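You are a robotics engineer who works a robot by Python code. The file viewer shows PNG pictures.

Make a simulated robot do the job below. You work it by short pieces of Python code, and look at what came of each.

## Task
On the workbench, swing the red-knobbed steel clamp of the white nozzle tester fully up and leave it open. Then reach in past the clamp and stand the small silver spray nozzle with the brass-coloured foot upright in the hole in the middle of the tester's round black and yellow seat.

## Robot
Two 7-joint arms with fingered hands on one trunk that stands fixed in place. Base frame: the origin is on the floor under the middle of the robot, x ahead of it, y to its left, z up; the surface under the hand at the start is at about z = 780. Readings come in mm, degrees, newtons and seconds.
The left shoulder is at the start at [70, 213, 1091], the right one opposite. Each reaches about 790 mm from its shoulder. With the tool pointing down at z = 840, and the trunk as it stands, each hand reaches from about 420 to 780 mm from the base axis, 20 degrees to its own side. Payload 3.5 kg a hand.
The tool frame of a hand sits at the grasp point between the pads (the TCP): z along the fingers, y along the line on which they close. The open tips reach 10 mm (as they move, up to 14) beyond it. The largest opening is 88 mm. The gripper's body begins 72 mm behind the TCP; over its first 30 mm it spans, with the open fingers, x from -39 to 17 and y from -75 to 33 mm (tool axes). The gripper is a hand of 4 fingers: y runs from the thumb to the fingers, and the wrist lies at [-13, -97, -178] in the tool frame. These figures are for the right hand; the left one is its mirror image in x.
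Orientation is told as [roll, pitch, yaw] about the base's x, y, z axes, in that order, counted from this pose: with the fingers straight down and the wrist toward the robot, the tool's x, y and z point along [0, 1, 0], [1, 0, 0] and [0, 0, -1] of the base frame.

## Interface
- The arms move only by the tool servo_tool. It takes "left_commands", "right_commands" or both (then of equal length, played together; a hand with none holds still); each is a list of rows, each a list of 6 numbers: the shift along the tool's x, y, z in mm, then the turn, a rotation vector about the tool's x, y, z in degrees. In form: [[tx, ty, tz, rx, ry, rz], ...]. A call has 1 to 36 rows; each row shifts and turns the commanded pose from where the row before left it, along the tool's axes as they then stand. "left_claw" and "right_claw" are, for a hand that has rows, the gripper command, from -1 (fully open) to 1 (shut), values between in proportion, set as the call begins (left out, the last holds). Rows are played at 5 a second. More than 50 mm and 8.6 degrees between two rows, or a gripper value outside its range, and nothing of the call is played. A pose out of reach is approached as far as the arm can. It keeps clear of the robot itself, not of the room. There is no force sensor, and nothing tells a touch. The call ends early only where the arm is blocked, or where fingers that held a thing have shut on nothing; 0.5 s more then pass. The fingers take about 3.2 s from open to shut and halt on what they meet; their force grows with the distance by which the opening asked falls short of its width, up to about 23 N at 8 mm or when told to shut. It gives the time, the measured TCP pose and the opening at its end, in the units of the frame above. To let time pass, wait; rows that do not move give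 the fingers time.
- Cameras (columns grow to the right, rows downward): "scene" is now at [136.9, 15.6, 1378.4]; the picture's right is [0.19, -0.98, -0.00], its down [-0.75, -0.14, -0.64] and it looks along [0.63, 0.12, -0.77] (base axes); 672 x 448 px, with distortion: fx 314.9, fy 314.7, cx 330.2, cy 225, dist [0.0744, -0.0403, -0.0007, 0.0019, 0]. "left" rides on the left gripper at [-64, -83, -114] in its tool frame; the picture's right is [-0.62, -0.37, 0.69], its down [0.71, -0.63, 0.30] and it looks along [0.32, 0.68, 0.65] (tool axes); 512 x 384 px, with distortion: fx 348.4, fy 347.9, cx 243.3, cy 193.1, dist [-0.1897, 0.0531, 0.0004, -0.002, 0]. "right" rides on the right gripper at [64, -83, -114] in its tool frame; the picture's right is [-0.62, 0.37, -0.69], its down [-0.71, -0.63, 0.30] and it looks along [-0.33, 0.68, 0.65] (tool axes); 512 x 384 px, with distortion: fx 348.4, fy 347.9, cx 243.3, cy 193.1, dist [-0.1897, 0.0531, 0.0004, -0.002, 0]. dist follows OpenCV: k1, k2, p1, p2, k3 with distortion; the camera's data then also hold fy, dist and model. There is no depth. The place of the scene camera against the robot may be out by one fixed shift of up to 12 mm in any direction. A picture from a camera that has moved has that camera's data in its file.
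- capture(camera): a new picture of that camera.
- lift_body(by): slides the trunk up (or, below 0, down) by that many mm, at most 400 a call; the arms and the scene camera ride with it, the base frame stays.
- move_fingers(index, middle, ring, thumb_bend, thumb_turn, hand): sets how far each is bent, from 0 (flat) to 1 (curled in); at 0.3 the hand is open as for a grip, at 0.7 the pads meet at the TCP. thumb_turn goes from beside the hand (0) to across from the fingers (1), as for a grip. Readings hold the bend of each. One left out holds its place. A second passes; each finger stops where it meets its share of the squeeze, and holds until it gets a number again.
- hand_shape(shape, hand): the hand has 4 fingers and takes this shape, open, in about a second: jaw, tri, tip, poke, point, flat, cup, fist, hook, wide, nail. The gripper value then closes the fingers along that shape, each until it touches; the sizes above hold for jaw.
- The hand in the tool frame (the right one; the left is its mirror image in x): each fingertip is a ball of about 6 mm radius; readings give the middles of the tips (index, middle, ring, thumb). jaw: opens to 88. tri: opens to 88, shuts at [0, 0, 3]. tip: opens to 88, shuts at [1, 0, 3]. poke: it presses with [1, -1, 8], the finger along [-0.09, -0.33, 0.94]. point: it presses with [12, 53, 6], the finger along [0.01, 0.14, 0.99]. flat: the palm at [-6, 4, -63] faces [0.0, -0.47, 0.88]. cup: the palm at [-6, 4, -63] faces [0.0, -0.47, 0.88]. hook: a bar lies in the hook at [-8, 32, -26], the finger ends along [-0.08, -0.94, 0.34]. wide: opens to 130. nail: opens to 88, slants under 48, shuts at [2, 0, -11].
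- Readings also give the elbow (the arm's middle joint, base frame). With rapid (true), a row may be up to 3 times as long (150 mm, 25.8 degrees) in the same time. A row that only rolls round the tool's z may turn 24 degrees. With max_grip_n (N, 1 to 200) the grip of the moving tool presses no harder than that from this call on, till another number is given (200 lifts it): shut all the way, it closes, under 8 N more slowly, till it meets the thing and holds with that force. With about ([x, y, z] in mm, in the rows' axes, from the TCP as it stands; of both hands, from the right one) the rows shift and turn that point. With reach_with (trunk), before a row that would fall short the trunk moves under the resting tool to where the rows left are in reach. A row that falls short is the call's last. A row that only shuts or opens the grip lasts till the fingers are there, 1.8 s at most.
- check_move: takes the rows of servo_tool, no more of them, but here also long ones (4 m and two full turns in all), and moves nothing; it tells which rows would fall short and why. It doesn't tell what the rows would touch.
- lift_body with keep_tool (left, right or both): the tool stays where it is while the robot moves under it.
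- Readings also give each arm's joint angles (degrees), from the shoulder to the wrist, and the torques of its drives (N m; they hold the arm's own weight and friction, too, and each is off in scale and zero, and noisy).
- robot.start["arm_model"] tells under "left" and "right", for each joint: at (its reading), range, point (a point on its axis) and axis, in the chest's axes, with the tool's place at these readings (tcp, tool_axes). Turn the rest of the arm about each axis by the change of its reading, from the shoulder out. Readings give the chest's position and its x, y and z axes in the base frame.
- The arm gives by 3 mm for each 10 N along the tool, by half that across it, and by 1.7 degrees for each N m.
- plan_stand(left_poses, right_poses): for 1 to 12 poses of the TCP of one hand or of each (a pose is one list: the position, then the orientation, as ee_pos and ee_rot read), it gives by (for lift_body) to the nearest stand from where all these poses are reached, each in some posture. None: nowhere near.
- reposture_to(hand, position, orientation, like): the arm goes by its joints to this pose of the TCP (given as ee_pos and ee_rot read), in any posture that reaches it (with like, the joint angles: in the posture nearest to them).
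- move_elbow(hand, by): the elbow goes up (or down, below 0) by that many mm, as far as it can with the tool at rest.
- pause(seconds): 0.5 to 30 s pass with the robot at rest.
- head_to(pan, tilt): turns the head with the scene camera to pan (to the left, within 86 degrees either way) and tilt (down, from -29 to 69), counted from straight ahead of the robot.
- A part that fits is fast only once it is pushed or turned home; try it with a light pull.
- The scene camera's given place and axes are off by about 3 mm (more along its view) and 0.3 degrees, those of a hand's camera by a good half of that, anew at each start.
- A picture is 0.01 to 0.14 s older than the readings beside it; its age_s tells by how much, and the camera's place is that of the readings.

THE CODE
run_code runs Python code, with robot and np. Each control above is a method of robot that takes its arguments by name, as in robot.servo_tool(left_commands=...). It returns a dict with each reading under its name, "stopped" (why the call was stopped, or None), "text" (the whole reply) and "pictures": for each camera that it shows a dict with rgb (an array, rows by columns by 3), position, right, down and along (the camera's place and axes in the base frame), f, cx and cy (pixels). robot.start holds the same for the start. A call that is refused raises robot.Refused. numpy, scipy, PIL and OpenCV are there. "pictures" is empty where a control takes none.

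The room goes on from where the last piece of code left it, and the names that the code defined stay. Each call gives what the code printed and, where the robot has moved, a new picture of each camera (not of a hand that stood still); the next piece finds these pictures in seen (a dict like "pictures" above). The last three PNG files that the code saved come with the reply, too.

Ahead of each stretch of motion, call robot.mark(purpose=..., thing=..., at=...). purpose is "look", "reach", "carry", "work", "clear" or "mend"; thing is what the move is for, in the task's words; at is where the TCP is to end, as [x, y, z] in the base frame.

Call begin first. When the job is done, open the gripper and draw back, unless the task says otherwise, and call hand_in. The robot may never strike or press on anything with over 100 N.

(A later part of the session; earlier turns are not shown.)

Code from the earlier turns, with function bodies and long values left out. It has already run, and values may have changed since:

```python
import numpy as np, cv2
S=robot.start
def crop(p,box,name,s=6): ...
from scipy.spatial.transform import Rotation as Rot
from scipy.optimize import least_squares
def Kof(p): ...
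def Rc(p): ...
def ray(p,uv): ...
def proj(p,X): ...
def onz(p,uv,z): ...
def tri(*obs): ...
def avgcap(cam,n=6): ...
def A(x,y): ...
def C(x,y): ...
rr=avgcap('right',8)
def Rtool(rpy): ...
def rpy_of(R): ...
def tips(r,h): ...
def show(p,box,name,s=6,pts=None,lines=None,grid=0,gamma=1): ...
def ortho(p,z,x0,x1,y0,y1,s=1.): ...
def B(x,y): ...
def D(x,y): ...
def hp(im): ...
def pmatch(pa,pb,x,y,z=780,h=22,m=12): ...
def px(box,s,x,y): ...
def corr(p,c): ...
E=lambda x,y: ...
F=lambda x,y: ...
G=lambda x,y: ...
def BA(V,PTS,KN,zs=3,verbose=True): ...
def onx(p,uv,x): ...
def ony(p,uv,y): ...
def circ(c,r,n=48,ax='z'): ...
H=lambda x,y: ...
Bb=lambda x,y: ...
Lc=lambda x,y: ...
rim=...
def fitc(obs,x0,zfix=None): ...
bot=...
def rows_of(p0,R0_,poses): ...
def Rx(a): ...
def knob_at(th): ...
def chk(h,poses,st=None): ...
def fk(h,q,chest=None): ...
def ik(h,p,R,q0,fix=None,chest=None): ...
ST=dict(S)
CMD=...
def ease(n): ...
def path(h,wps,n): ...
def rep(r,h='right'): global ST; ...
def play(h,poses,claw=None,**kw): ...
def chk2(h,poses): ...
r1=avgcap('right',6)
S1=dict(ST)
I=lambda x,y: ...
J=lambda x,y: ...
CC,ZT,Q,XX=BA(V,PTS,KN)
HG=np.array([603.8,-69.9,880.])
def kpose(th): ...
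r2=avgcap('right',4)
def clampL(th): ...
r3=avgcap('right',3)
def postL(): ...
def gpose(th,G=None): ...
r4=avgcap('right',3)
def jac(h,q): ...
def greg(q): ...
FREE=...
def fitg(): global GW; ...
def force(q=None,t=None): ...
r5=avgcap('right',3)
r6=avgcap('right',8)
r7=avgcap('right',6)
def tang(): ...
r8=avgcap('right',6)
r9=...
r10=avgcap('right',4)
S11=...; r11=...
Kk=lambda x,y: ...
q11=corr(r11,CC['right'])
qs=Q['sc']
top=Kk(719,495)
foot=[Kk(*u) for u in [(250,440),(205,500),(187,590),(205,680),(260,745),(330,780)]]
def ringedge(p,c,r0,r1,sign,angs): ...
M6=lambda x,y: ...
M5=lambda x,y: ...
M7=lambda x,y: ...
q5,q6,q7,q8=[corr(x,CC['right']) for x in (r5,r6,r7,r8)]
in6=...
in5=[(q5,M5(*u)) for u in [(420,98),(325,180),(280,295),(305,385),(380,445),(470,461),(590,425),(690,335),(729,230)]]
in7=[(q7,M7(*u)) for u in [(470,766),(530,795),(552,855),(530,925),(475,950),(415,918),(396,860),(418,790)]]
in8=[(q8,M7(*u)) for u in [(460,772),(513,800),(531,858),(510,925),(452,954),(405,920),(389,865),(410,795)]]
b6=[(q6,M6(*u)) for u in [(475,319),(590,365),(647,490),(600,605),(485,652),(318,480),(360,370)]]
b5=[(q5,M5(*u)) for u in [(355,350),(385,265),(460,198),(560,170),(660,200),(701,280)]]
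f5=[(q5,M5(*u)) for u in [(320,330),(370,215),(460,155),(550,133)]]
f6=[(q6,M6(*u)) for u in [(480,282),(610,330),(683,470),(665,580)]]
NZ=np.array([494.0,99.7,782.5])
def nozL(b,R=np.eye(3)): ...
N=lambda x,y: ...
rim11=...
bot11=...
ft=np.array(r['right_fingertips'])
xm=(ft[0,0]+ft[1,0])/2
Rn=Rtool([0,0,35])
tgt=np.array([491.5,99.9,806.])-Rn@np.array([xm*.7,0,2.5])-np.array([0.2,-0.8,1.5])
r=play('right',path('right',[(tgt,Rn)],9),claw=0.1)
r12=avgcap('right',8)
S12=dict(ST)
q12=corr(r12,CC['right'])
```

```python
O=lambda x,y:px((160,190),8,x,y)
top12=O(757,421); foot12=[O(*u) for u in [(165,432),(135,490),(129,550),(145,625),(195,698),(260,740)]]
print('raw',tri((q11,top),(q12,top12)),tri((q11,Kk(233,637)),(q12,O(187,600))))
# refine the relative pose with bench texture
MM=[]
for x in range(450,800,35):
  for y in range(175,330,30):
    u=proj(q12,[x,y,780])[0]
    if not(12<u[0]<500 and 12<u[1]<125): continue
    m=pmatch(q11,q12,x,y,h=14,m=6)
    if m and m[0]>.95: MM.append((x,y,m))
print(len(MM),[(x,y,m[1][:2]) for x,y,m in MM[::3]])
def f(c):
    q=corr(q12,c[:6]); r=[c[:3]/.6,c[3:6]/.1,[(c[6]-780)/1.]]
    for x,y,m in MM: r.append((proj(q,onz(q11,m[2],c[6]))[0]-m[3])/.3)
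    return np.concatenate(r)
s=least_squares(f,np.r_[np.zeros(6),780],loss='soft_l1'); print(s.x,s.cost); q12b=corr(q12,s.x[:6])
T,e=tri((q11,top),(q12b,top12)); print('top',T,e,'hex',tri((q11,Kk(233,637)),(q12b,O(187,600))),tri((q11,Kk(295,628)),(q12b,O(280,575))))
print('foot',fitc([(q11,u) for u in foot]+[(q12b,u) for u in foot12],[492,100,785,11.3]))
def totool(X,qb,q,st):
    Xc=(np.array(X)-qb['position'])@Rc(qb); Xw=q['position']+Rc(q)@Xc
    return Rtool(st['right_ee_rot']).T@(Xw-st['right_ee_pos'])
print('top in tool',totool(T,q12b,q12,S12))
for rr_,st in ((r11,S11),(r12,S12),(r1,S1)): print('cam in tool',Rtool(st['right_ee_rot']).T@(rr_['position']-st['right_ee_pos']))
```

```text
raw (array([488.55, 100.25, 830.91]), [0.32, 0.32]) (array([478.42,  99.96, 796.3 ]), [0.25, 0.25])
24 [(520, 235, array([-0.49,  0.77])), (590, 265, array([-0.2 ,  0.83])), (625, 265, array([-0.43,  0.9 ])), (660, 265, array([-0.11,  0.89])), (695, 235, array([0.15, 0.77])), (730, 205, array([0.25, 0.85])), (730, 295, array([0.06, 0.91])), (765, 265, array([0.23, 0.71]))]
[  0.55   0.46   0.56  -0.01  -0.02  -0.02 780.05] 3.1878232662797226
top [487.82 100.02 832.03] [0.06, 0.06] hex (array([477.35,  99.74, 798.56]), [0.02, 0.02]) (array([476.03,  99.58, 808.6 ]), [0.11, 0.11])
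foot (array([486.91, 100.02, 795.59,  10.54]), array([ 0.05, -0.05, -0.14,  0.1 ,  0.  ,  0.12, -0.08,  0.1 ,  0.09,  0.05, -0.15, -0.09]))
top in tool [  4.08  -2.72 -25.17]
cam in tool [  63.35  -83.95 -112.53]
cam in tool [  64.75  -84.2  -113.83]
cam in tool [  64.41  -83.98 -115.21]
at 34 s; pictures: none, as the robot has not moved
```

```python
LOG=[(rr,S['right_ee_pos'],S['right_ee_rot']),(r1,[604.2,-185.2,932.0],[55.2,-0.3,-0.1]),(r2,[604.2,-146.0,905.6],[55.2,-0.2,-0.2]),(r3,[603.1,-126.5,937.6],[39.5,0.1,-0.1]),(r4,[605.7,-149.2,891.9],[61.8,0.2,-0.1]),(r5,[605.1,-149.9,904.6],[55.6,0.1,-0.3]),(r6,[606.2,-99.5,958.2],[23.1,-0.5,-0.3]),(r7,[606.1,-55.0,961.6],[2.5,-0.3,0.1]),(r8,[606.2,-40.9,956.4],[-4.8,-0.5,0.1]),(r9,[606.6,-36.9,955.0],[-11.0,-1.0,-0.3]),(r10,[605.0,-38.2,959.9],[-8.4,0.1,0.1]),(r11,S11['right_ee_pos'],S11['right_ee_rot']),(r12,S12['right_ee_pos'],S12['right_ee_rot'])]
cp=np.array([Rtool(e).T@(p['position']-x) for p,x,e in LOG]); cr=Rot.from_matrix([Rtool(e).T@Rc(p) for p,x,e in LOG])
print(cp.mean(0),cp.std(0),(cr*cr.mean().inv()).as_rotvec(degrees=True).std(0))
def toolcam(p):
    q=dict(p); q['position']=cp.mean(0); q['right'],q['down'],q['along']=cr.mean().as_matrix().T; return corr(q,CC['right'])
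def ball(q,c,r=6):
    d=np.array(c)-q['position']; d/=np.linalg.norm(d); a=np.cross(d,[0,0,1.]); a/=np.linalg.norm(a); b=np.cross(d,a); t=np.linspace(0,2*np.pi,40)[:,None]
    return np.array(c)+r*(a*np.cos(t)+b*np.sin(t))
tc=toolcam(r12)
Tt=tc['position']+Rc(tc)@((T-q12b['position'])@Rc(q12b)); print('top in tool',Tt)
def nozT(top,ax=np.array([0,0,1.])):
    ax=ax/np.linalg.norm(ax); R=Rot.align_vectors([ax],[[0,0,1]])[0].as_matrix()
    return [top+circ((0,0,38-h),rr_)@R.T for h,rr_ in [(0,10.8),(14.5,11),(24,11),(38,5)]]
show(tc,(160,190,300,330),'a.png',8,gamma=.8,lines=[ball(tc,c) for c in S12['right_fingertips']]+nozT(Tt))
t0=toolcam(rr); show(t0,(120,150,340,384),'b.png',4,gamma=.7,lines=[ball(tc,c) for c in S['right_fingertips']])
t0=toolcam(r10); show(t0,(150,190,290,340),'c.png',6,gamma=.7,lines=[ball(tc,c) for c in S11['right_fingertips']])
```

```text
[  63.55  -83.6  -113.99] [0.66 0.63 0.91] [0.05 0.08 0.1 ]
top in tool [  2.77  -2.19 -25.36]
at 34 s; pictures: a.png, b.png, c.png
```

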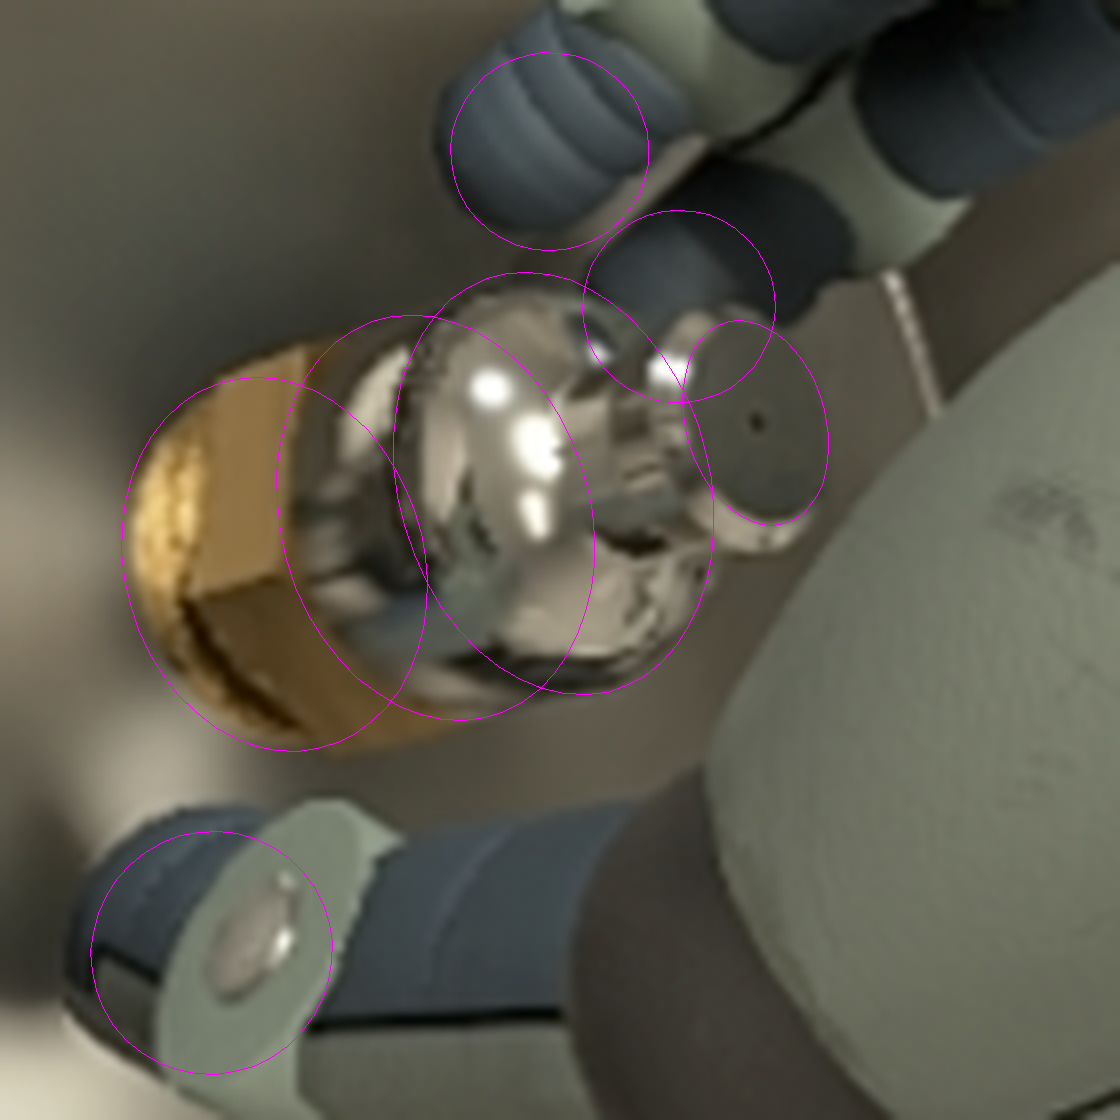

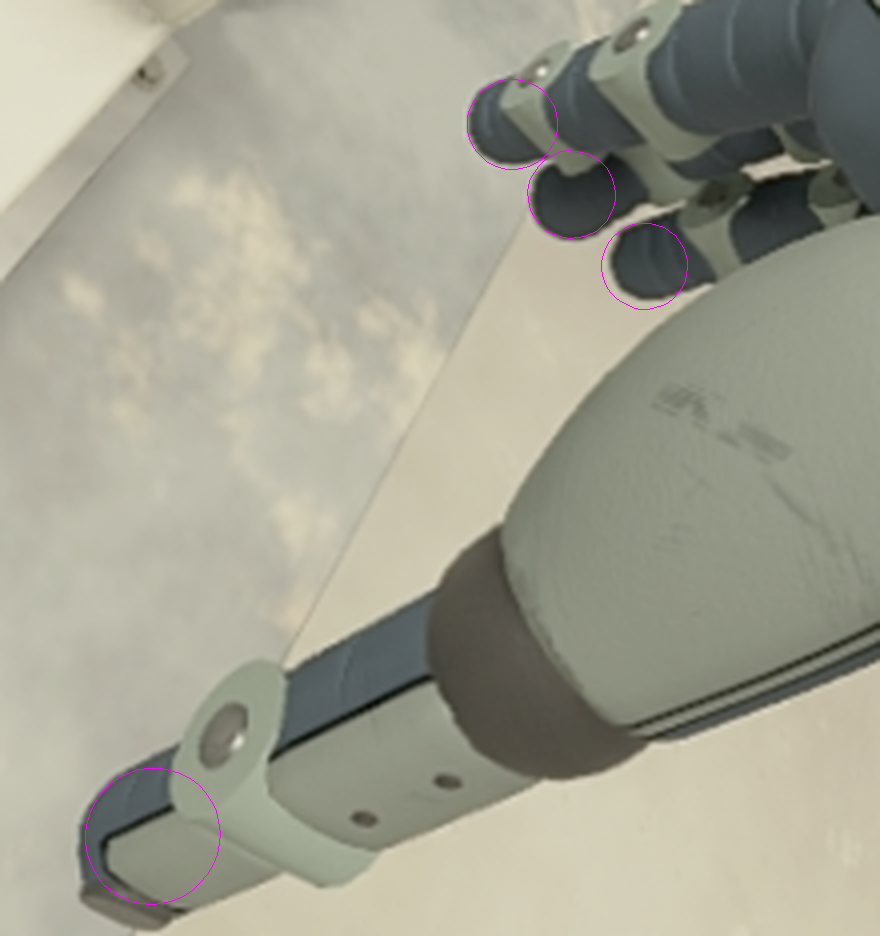

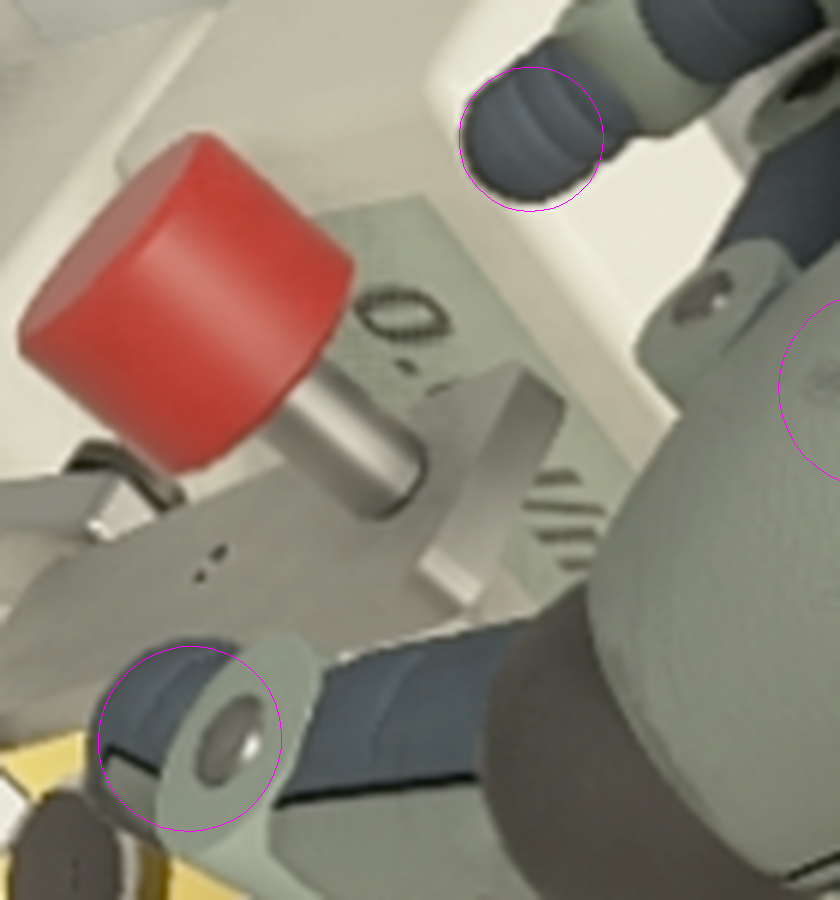

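```python
tgt=CMD['right'][0]+Rn@np.array([2.7,-2.1,-9.2])
r=play('right',path('right',[(tgt,Rn)],3))
r13=avgcap('right',4); tc=toolcam(r13)
exp=Tt-np.array([2.7,-2.1,-9.2])
def darkspot(q,X,w=5):
    u=proj(q,X)[0]; x0,y0=int(round(u[0]))-w,int(round(u[1]))-w
    g=q['rgb'].astype(np.float32).mean(2); d=cv2.medianBlur(g,5)-cv2.GaussianBlur(g,(0,0),.6); s=d[y0:y0+2*w+1,x0:x0+2*w+1]
    i,j=np.unravel_index(s.argmax(),s.shape); i+=y0; j+=x0; k=np.clip(d[i-1:i+2,j-1:j+2],0,None)
    return np.array([j+(k.sum(0)@[-1,0,1])/k.sum(),i+(k.sum(1)@[-1,0,1])/k.sum()])
u=darkspot(tc,exp); err=u-proj(tc,exp)[0]; print('pixel error of the top',err)
show(tc,(150,190,290,330),'a.png',7,gamma=.8,lines=nozT(exp))
if np.linalg.norm(err)<4:
    r=play('right',[CMD['right']],claw=1.0,max_grip_n=7)
    r14=avgcap('right',6); S14=dict(ST); tc=toolcam(r14)
    show(tc,(150,190,290,330),'b.png',7,gamma=.8,lines=nozT(exp),pts=ST['right_fingertips'])
```

```text
t 35.0 stopped None
  ee_pos [488.5, 99.8, 815.7]
  ee_rot [0.4, 0.1, 35.0]
  gripper_width 38.6
  fingertips [[6.3, 25.4, 2.5], [-7.1, 25.2, 3.1], [-21.6, -6.1, -46.8], [-0.9, -27.3, 3.6]]
  bend [0.52, 0.52, 0.95, 0.52, 1.0]
  joint angles [119.9, -10.8, 42.6, 96.2, 23.2, 11.1, -17.1]
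  joint torques [12.87, 3.17, 3.75, -3.9, -0.29, 0.3, 0.14]
  elbow [329.1, -136.3, 1213.3]
  chest [2.9, 1.2, 1090.2] cmd [487.83 101.99 816.2 ] [ 0.  0. 35.]
pixel error of the top [0.28 1.  ]
t 36.9 stopped None
  ee_pos [488.7, 99.8, 815.6]
  ee_rot [0.2, 0.1, 34.8]
  gripper_width 15.2
  fingertips [[7.2, 14.7, 3.8], [-7.2, 13.9, 2.9], [-21.0, -5.6, -49.8], [0.6, -15.1, 2.8]]
  bend [0.63, 0.63, 0.98, 0.63, 1.0]
  joint angles [119.9, -10.8, 42.5, 96.2, 23.2, 11.1, -17.0]
  joint torques [12.95, 3.72, 3.67, -3.8, -0.39, 0.42, 0.12]
  elbow [329.1, -136.3, 1213.3]
  chest [2.9, 1.3, 1090.2] cmd [487.83 101.99 816.2 ] [ 0.  0. 35.]
at 37 s; pictures: scene, right, a.png, b.png
```

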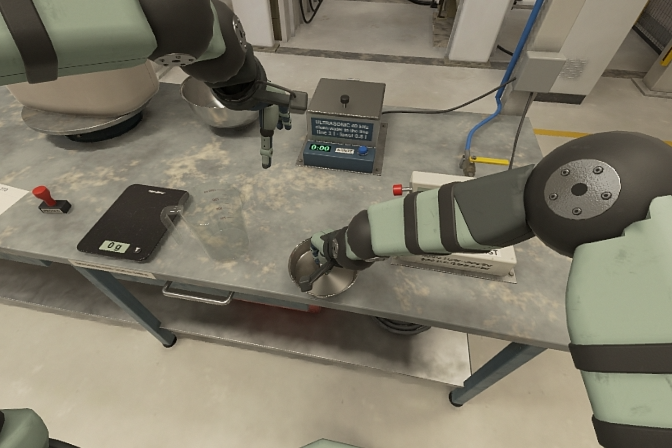

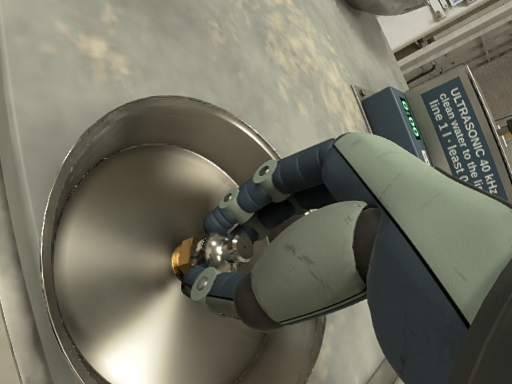

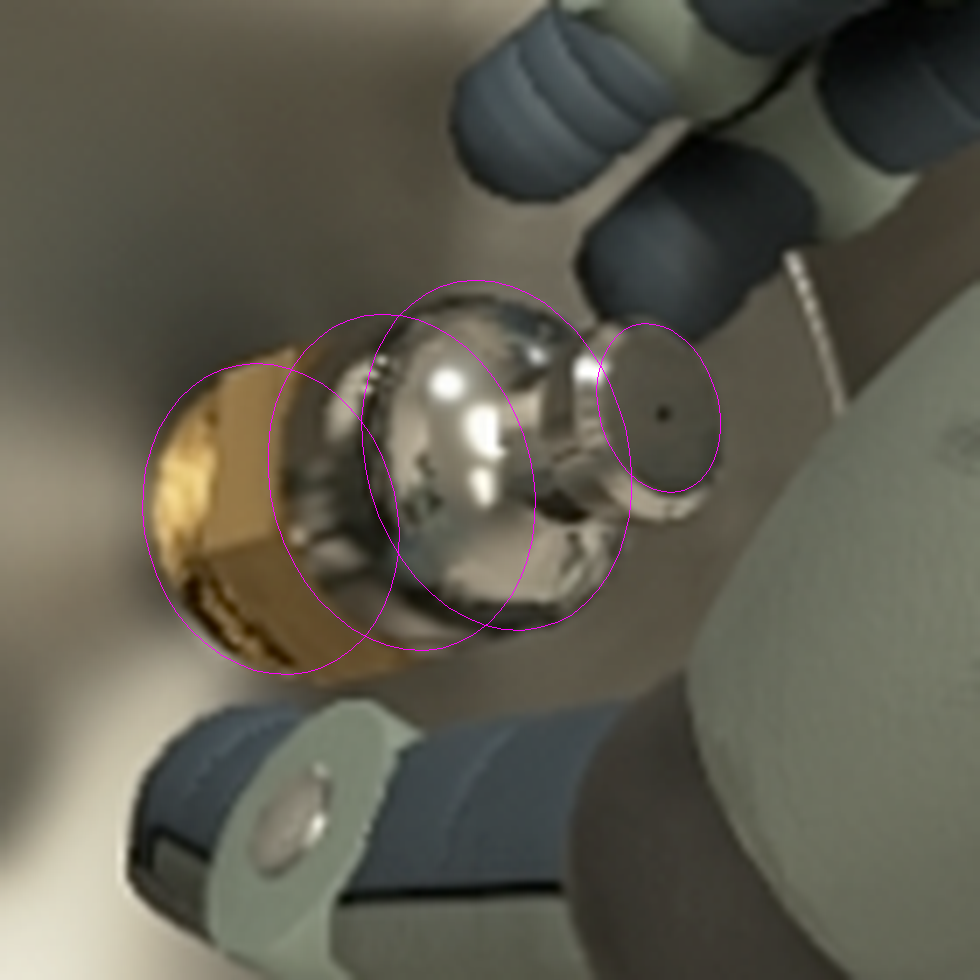

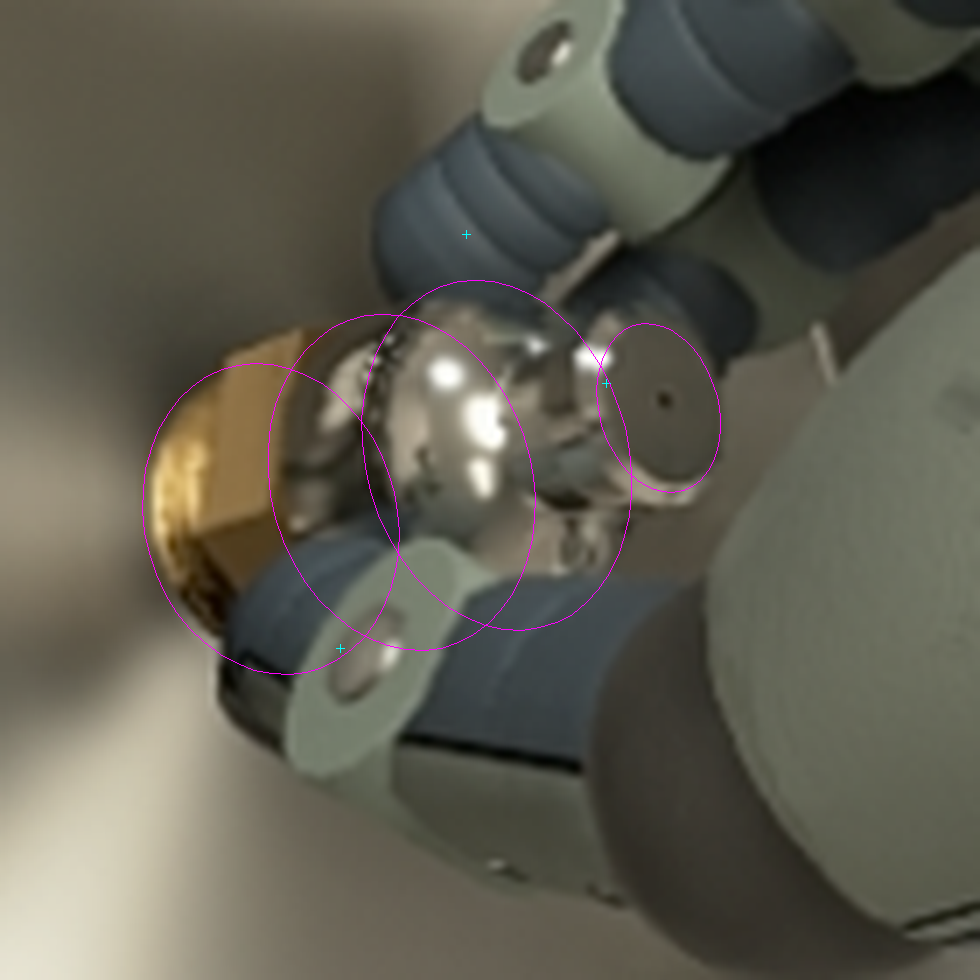

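```python
ps=path('right',[((488,99,868),[0,0,34]),((500,10,902),[0,0,24]),((533,-98,902),[0,0,11]),((578,-118,893),[0,0,6]),((604,-115,878.5),[0,0,5])],26)
hb=np.array([[x,y,z] for x in (-39,20) for y in np.linspace(-45,45,7) for z in np.linspace(-110,-10,6)]+[[64+a,-83+b,-114+c] for a in (-22,22) for b in (-22,22) for c in (-22,22)]+[[11*np.cos(t),11*np.sin(t),22] for t in np.arange(0,6.3,.8)])
obs=np.vstack(clampL(105)+postL()+[HG+(np.array([[x,y,877] for x in (592,615) for y in np.linspace(-155,-66,10)])-HG)@Rx(-105).T,[[583,y,z] for y in (-64,-76) for z in (840,855,870)]])
cl=[np.min(np.linalg.norm((p_+hb@R_.T)[:,None]-obs[None],axis=2)) for p_,R_ in ps]
for (p_,R_),c_ in zip(ps,cl): print(p_,round(c_))
c=chk2('right',ps+[(np.array([604,-115,861.]),ps[-1][1])]); print(c)
if c.startswith('every') and min(cl)>14:
    robot.mark(purpose='carry',thing='small silver spray nozzle',at=[604.5,-115.,862.])
    r=play('right',ps)
    r15=avgcap('right',8); S15=dict(ST); tc=toolcam(r15); q15=corr(r15,CC['right'])
    show(tc,(150,190,290,330),'a.png',7,gamma=.8,lines=nozT(exp))
    show(q15,(100,180,270,340),'b.png',7,gamma=.8,lines=[circ((605,-114.9,846.4),13.4),circ((605,-114.9,846.4),27)]+postL(),grid=10)
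```

```text
[487.8  102.12 817.57] 123
[487.72 102.48 821.67] 122
[487.59 103.02 828.39] 122
[487.46 103.51 837.49] 122
[487.41 103.4  848.46] 123
[487.62 101.67 860.45] 121
[488.35  96.67 872.14] 116
[489.83  86.96 882.27] 106
[492.01  72.35 890.31] 91
[494.7  53.4 896.1] 72
[497.58  31.29 899.88] 52
[500.23   7.73 902.18] 38
[502.51 -15.52 903.58] 35
[505.27 -37.56 904.24] 31
[509.52 -57.69 904.24] 33
[516.11 -75.36 903.7 ] 38
[525.54 -90.2  902.74] 27
[ 537.91 -102.03  901.52] 17
[ 552.04 -110.63  899.76] 18
[ 565.81 -115.85  896.97] 25
[ 577.77 -117.98  893.09] 25
[ 587.32 -117.88  888.58] 23
[ 594.62 -116.9   884.4 ] 20
[ 599.82 -115.89  881.17] 19
[ 602.95 -115.23  879.17] 19
[ 604.  -115.   878.5] 18
every row is in reach
t 43.2 stopped None
  ee_pos [604.4, -116.3, 879.0]
  ee_rot [-0.3, -0.1, 5.3]
  gripper_width 15.8
  fingertips [[7.0, 13.0, 3.7], [-8.4, 13.2, 3.2], [-20.8, -3.9, -54.9], [-1.0, -15.2, 0.9]]
  bend [0.64, 0.64, 1.0, 0.63, 1.0]
  joint angles [126.6, 10.8, 31.8, 92.6, 28.8, 2.4, -13.9]
  joint torques [14.18, 0.4, 3.71, -4.72, -0.23, 0.46, 0.16]
  elbow [320.6, -251.6, 1244.8]
  chest [3.9, 0.5, 1090.8] cmd [ 604.  -115.   878.5] [0. 0. 5.]
at 43 s; pictures: scene, right, a.png, b.png
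```

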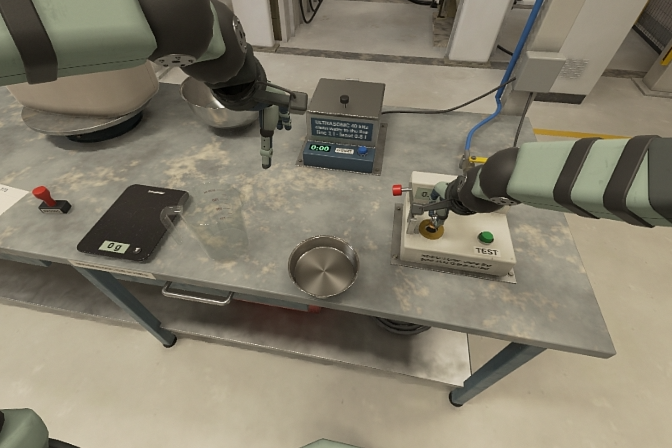

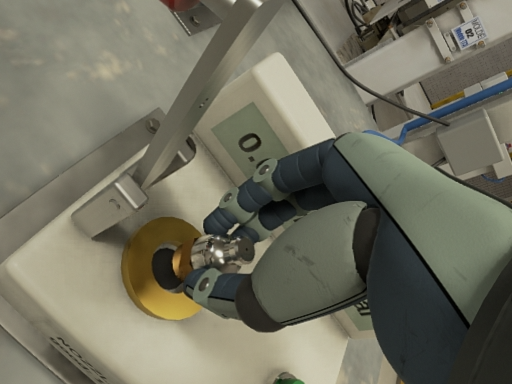

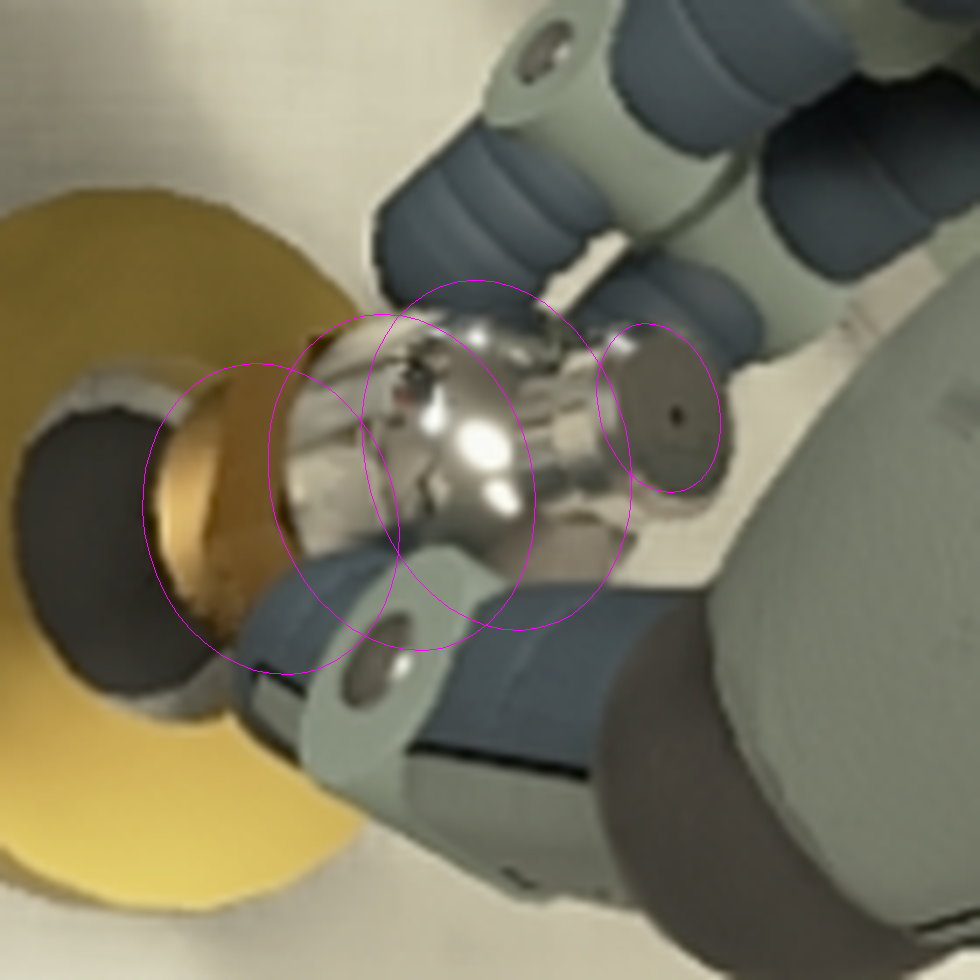

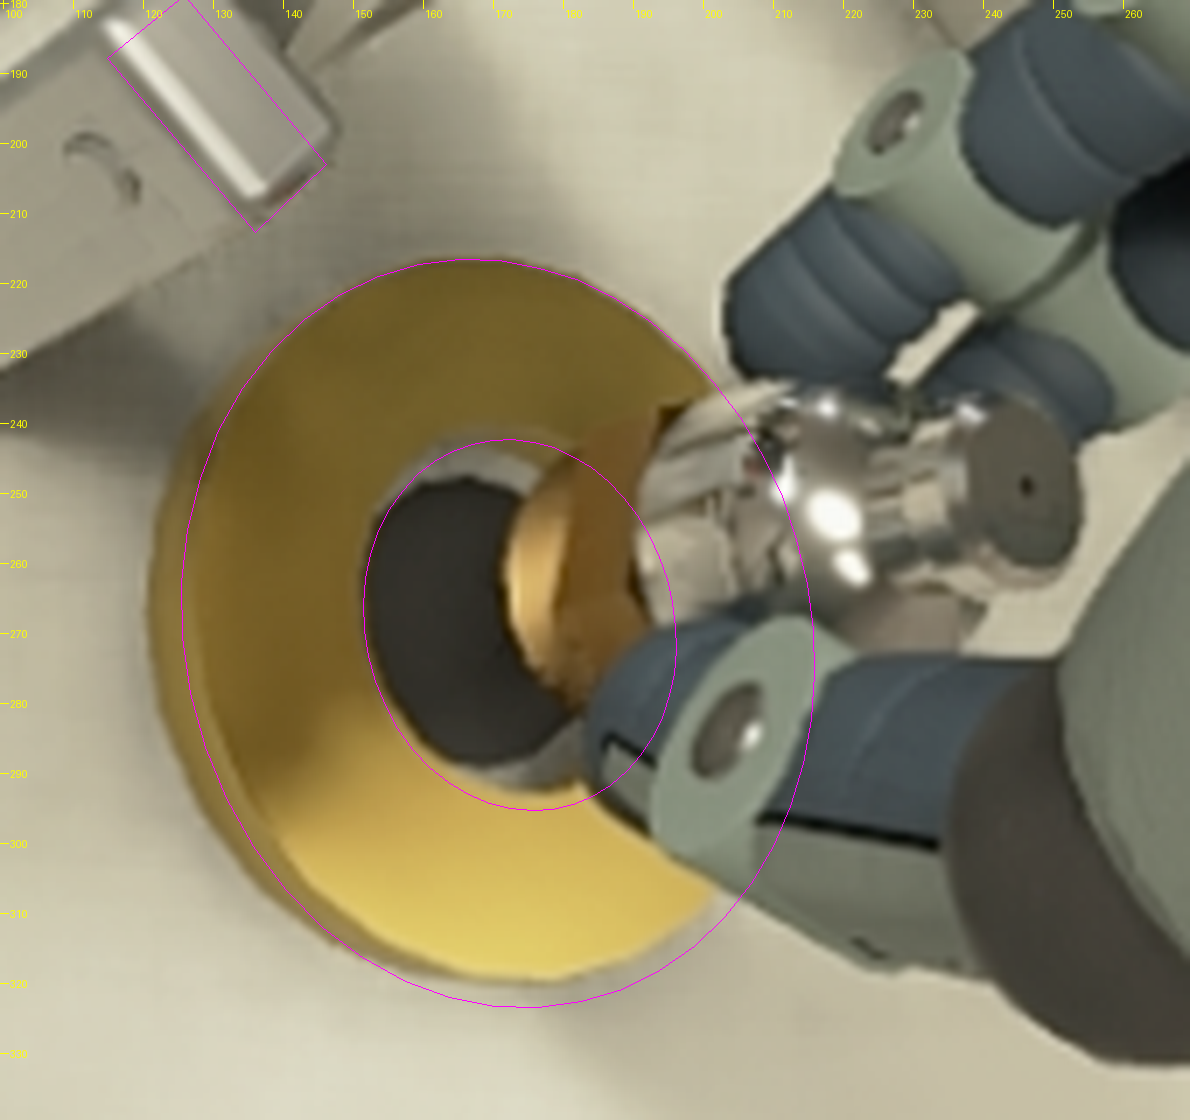

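```python
Pb=lambda x,y:px((100,180),7,x,y); Pa=lambda x,y:px((150,190),7,x,y)
inn=[Pb(*u) for u in [(440,447),(385,497),(363,590),(380,680),(430,752),(490,785),(545,793),(580,784)]]
out=[Pb(*u) for u in [(470,257),(600,287),(710,378),(330,305),(192,630),(225,780),(320,915),(430,968),(530,981),(630,955),(705,905)]]
o6=[(q6,M6(*u)) for u in [(490,63),(720,140),(860,290),(905,480),(850,680),(700,830),(500,886),(300,825),(140,660),(95,460),(150,260),(300,115)]]
print('outer r6',fitc(o6,[605,-115,846.4,26],846.4)[0])
for z in (31,32.5,34): print(z,fitc([(tc,u) for u in inn],[0,0,z,13.4],z)[0],fitc([(tc,u) for u in out],[0,0,z,26],z)[0])
def fitr(obs,z,r_):
    return least_squares(lambda x:[np.linalg.norm(onz(p,uv,z)[:2]-x)-r_ for p,uv in obs],[0,0]).x
t13,t14=toolcam(r13),toolcam(r14)
f13=[(t13,Pa(*u)) for u in [(190,405),(160,455),(151,505),(165,570),(205,630),(265,668)]]
f15=[(tc,Pa(*u)) for u in [(215,388),(178,425),(158,495),(170,565),(200,612),(225,640)]]
print('before grip: top',onz(t13,Pa(663,412),-16.4),'foot',fitr(f13,21.3,10.7))
print('gripped top',onz(t14,Pa(665,400),-16.4))
print('now: top',onz(tc,Pa(677,415),-16.4),'foot',fitr(f15,21.3,10.7))
s15=avgcap('scene',8); qs15=corr(s15,CC['scene'])
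Rt=Rtool(ST['right_ee_rot']); W=lambda P:np.array(ST['right_ee_pos'])+P@Rt.T
show(qs15,(405,190,465,245),'a.png',16,lines=[circ((604.3,-114.9,846.4),13.4)]+[W(l) for l in nozT(np.array([-.7,0,-16.4]))[:1]],gamma=.7)
```

```text
outer r6 [ 605.38 -114.99  846.66   26.11]
31 [ 1.82 -1.57 31.03 13.03] [ 1.89 -1.78 25.94 25.91]
32.5 [ 1.2  -0.73 32.5  13.17] [ 1.27 -0.94 29.91 26.17]
34 [ 0.58  0.1  34.02 13.3 ] [ 0.65 -0.11 29.99 26.44]
before grip: top [ -0.09  -0.37 -16.4 ] foot [-0.31  0.1 ]
gripped top [  0.15   0.37 -16.4 ]
now: top [ -1.05   0.25 -16.4 ] foot [-0.68  0.56]
at 43 s; pictures: a.png
```

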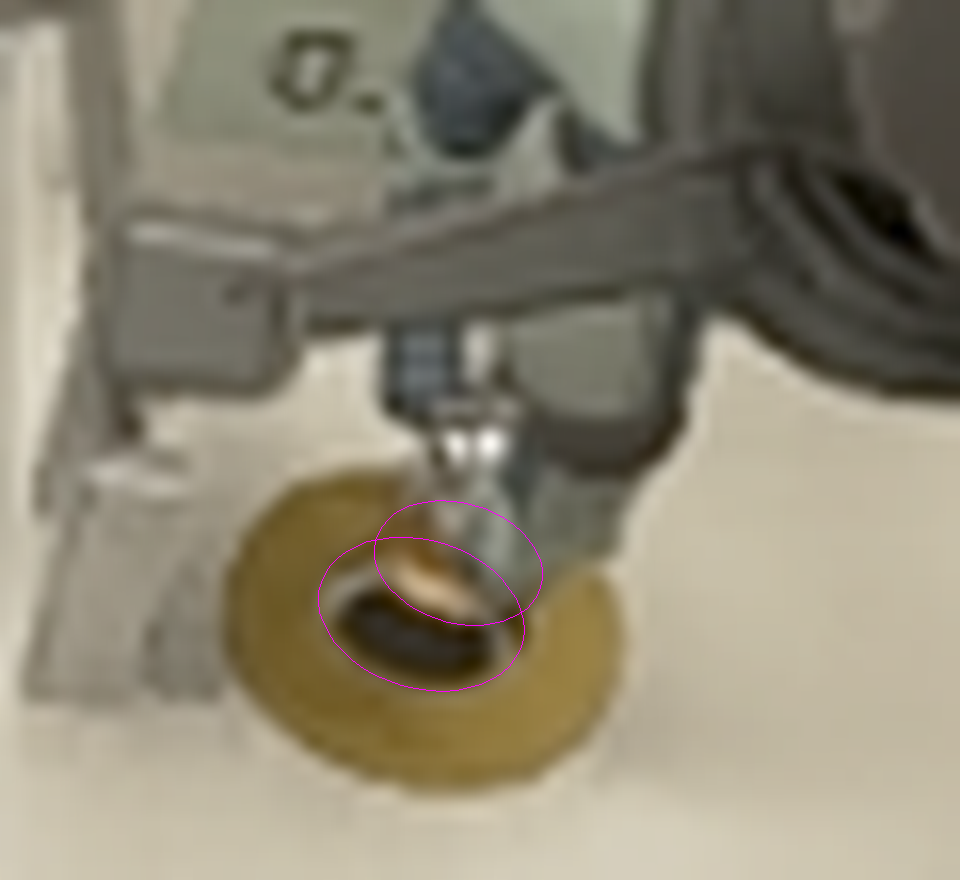

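```python
FREE.append((ST['right_joint angles'],ST['right_joint torques'])); fitg(); print('F0',force())
p_,R_=CMD['right']
ps=[(p_+R_@np.array([1.8*min(1,3*s),-1.2*min(1,3*s),17.3*s]),R_) for s in ease(8)]
r=play('right',ps); print('F',force())
r16=avgcap('right',8); S16=dict(ST); tc=toolcam(r16)
show(tc,(120,180,290,340),'a.png',7,gamma=.8,lines=nozT(np.array([-.9,.4,-16.4]))[::3]+[circ((-.7,.5,15.1),13.2),circ((-.7,.5,15.1),26.15)],grid=10)
show(corr(avgcap('scene',6),CC['scene']),(405,190,465,245),'b.png',16,gamma=.7)
```

```text
F0 [ 0.33 -0.15 -0.  ]
t 45.0 stopped None
  ee_pos [602.9, -115.7, 861.4]
  ee_rot [-0.3, -0.1, 5.3]
  gripper_width 15.9
  fingertips [[7.0, 13.0, 3.7], [-8.4, 13.2, 3.2], [-20.8, -3.9, -54.9], [0.9, -14.9, 1.5]]
  bend [0.64, 0.64, 1.0, 0.62, 1.0]
  joint angles [124.5, 10.3, 31.4, 92.8, 28.1, 4.6, -13.5]
  joint torques [14.68, 1.14, 3.57, -4.02, -0.31, 0.44, 0.09]
  elbow [325.6, -253.1, 1237.5]
  chest [4.0, 0.6, 1090.8] cmd [ 602.65 -113.31  861.2 ] [0. 0. 5.]
F [-0.32 -0.22  0.52]
at 45 s; pictures: scene, right, a.png, b.png
```

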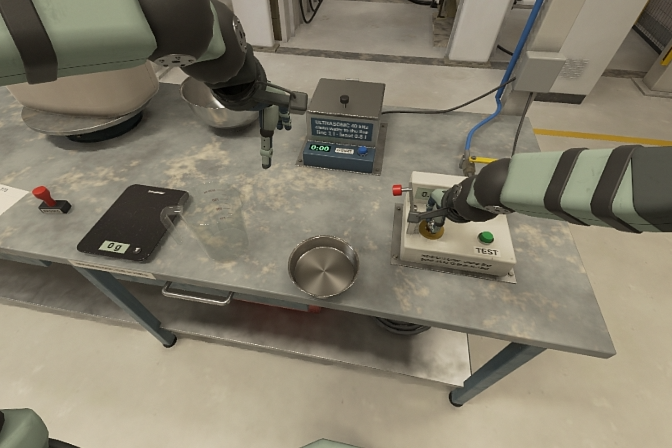

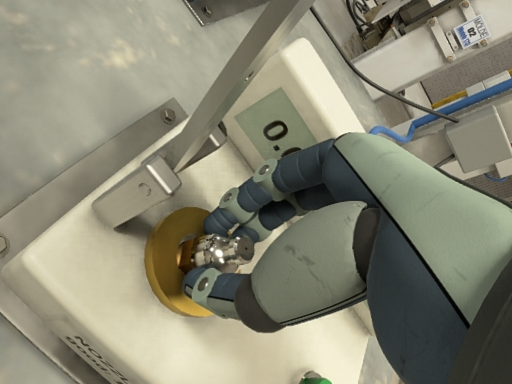

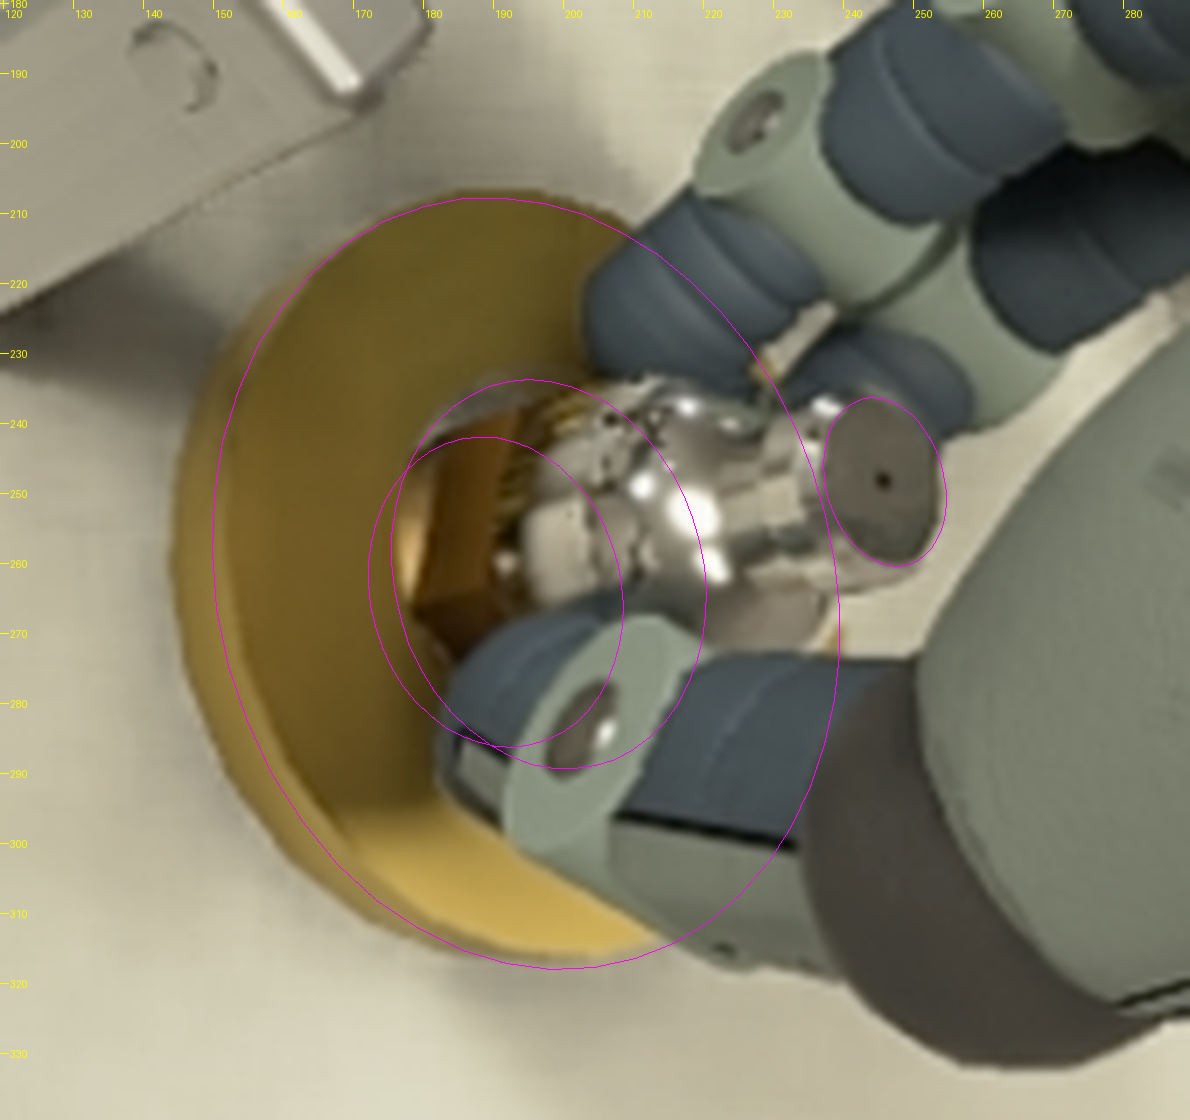

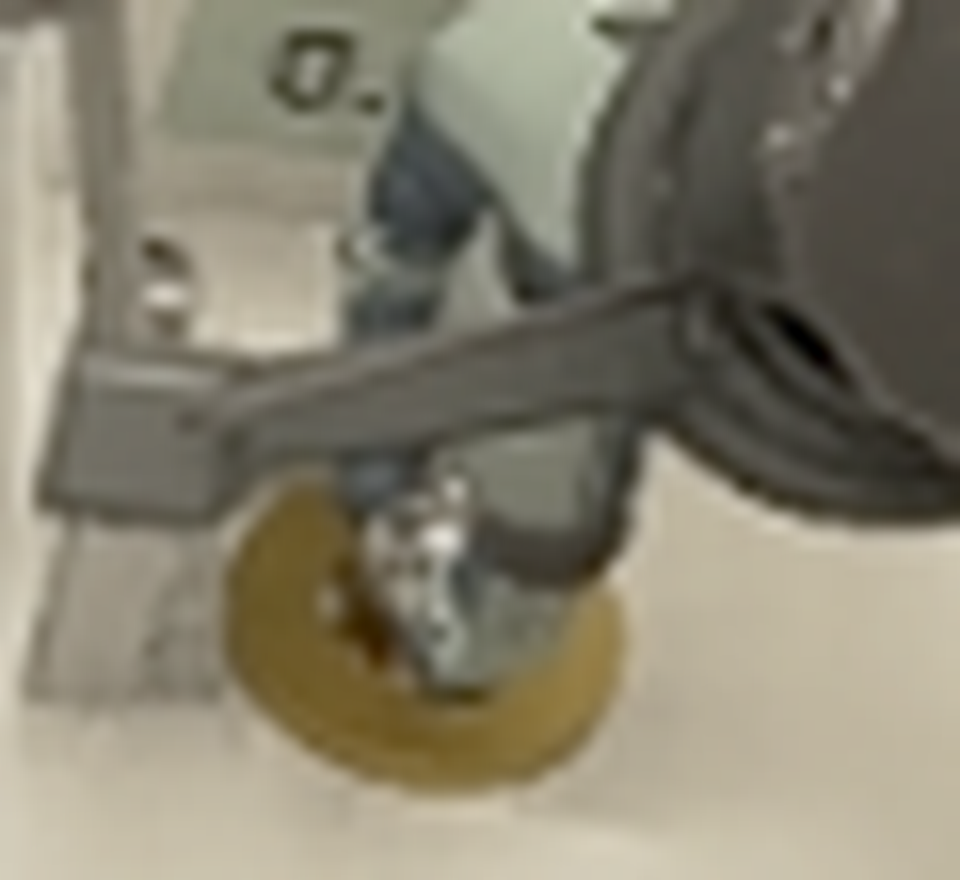

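```python
p_,R_=CMD['right']
r=play('right',[(p_+R_@np.array([-.2,.4,1.2]),R_)]); print('F',force())
r17=avgcap('right',4); tc=toolcam(r17); print('top px',darkspot(toolcam(r16),[-.9,.4,-16.4]),darkspot(tc,[-.9,.4,-16.4]))
robot.mark(purpose='clear',thing='small silver spray nozzle',at=[535.,-200.,985.])
r=play('right',[CMD['right']],claw=0.08)
r18=avgcap('right',8); tc=toolcam(r18); print(darkspot(tc,[-.9,.4,-16.4]))
show(tc,(120,180,290,340),'a.png',7,gamma=.8,grid=10)
```

```text
t 45.5 stopped None
  ee_pos [603.0, -115.7, 861.2]
  ee_rot [-0.3, -0.2, 5.2]
  gripper_width 16.0
  fingertips [[7.0, 13.0, 3.7], [-8.4, 13.2, 3.2], [-20.8, -3.9, -54.9], [0.9, -14.9, 1.5]]
  bend [0.64, 0.64, 1.0, 0.62, 1.0]
  joint angles [124.4, 10.3, 31.4, 92.7, 28.0, 4.7, -13.5]
  joint torques [13.73, 0.2, 3.56, -4.28, -0.31, 0.33, 0.14]
  elbow [326.7, -250.7, 1236.9]
  chest [3.8, 0.6, 1090.8] cmd [ 603.06 -113.48  860.  ] [0. 0. 5.]
F [ 0.42  0.24 -1.29]
top px [245.83 248.12] [245.96 248.13]
t 47.0 stopped None
  ee_pos [603.1, -114.3, 860.6]
  ee_rot [-0.3, -0.1, 5.3]
  gripper_width 39.2
  fingertips [[6.8, 25.8, 2.9], [-8.1, 25.1, 3.0], [-20.4, -6.3, -47.1], [0.0, -26.9, 2.8]]
  bend [0.52, 0.52, 0.95, 0.52, 1.0]
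  joint angles [124.4, 10.3, 31.4, 92.7, 28.0, 4.7, -13.5]
  joint torques [14.7, 1.08, 3.56, -4.42, -0.27, 0.46, 0.13]
  elbow [326.7, -250.7, 1236.9]
  chest [3.9, 0.5, 1090.8] cmd [ 603.06 -113.48  860.  ] [0. 0. 5.]
[247.14 248.03]
at 47 s; pictures: scene, right, a.png
```

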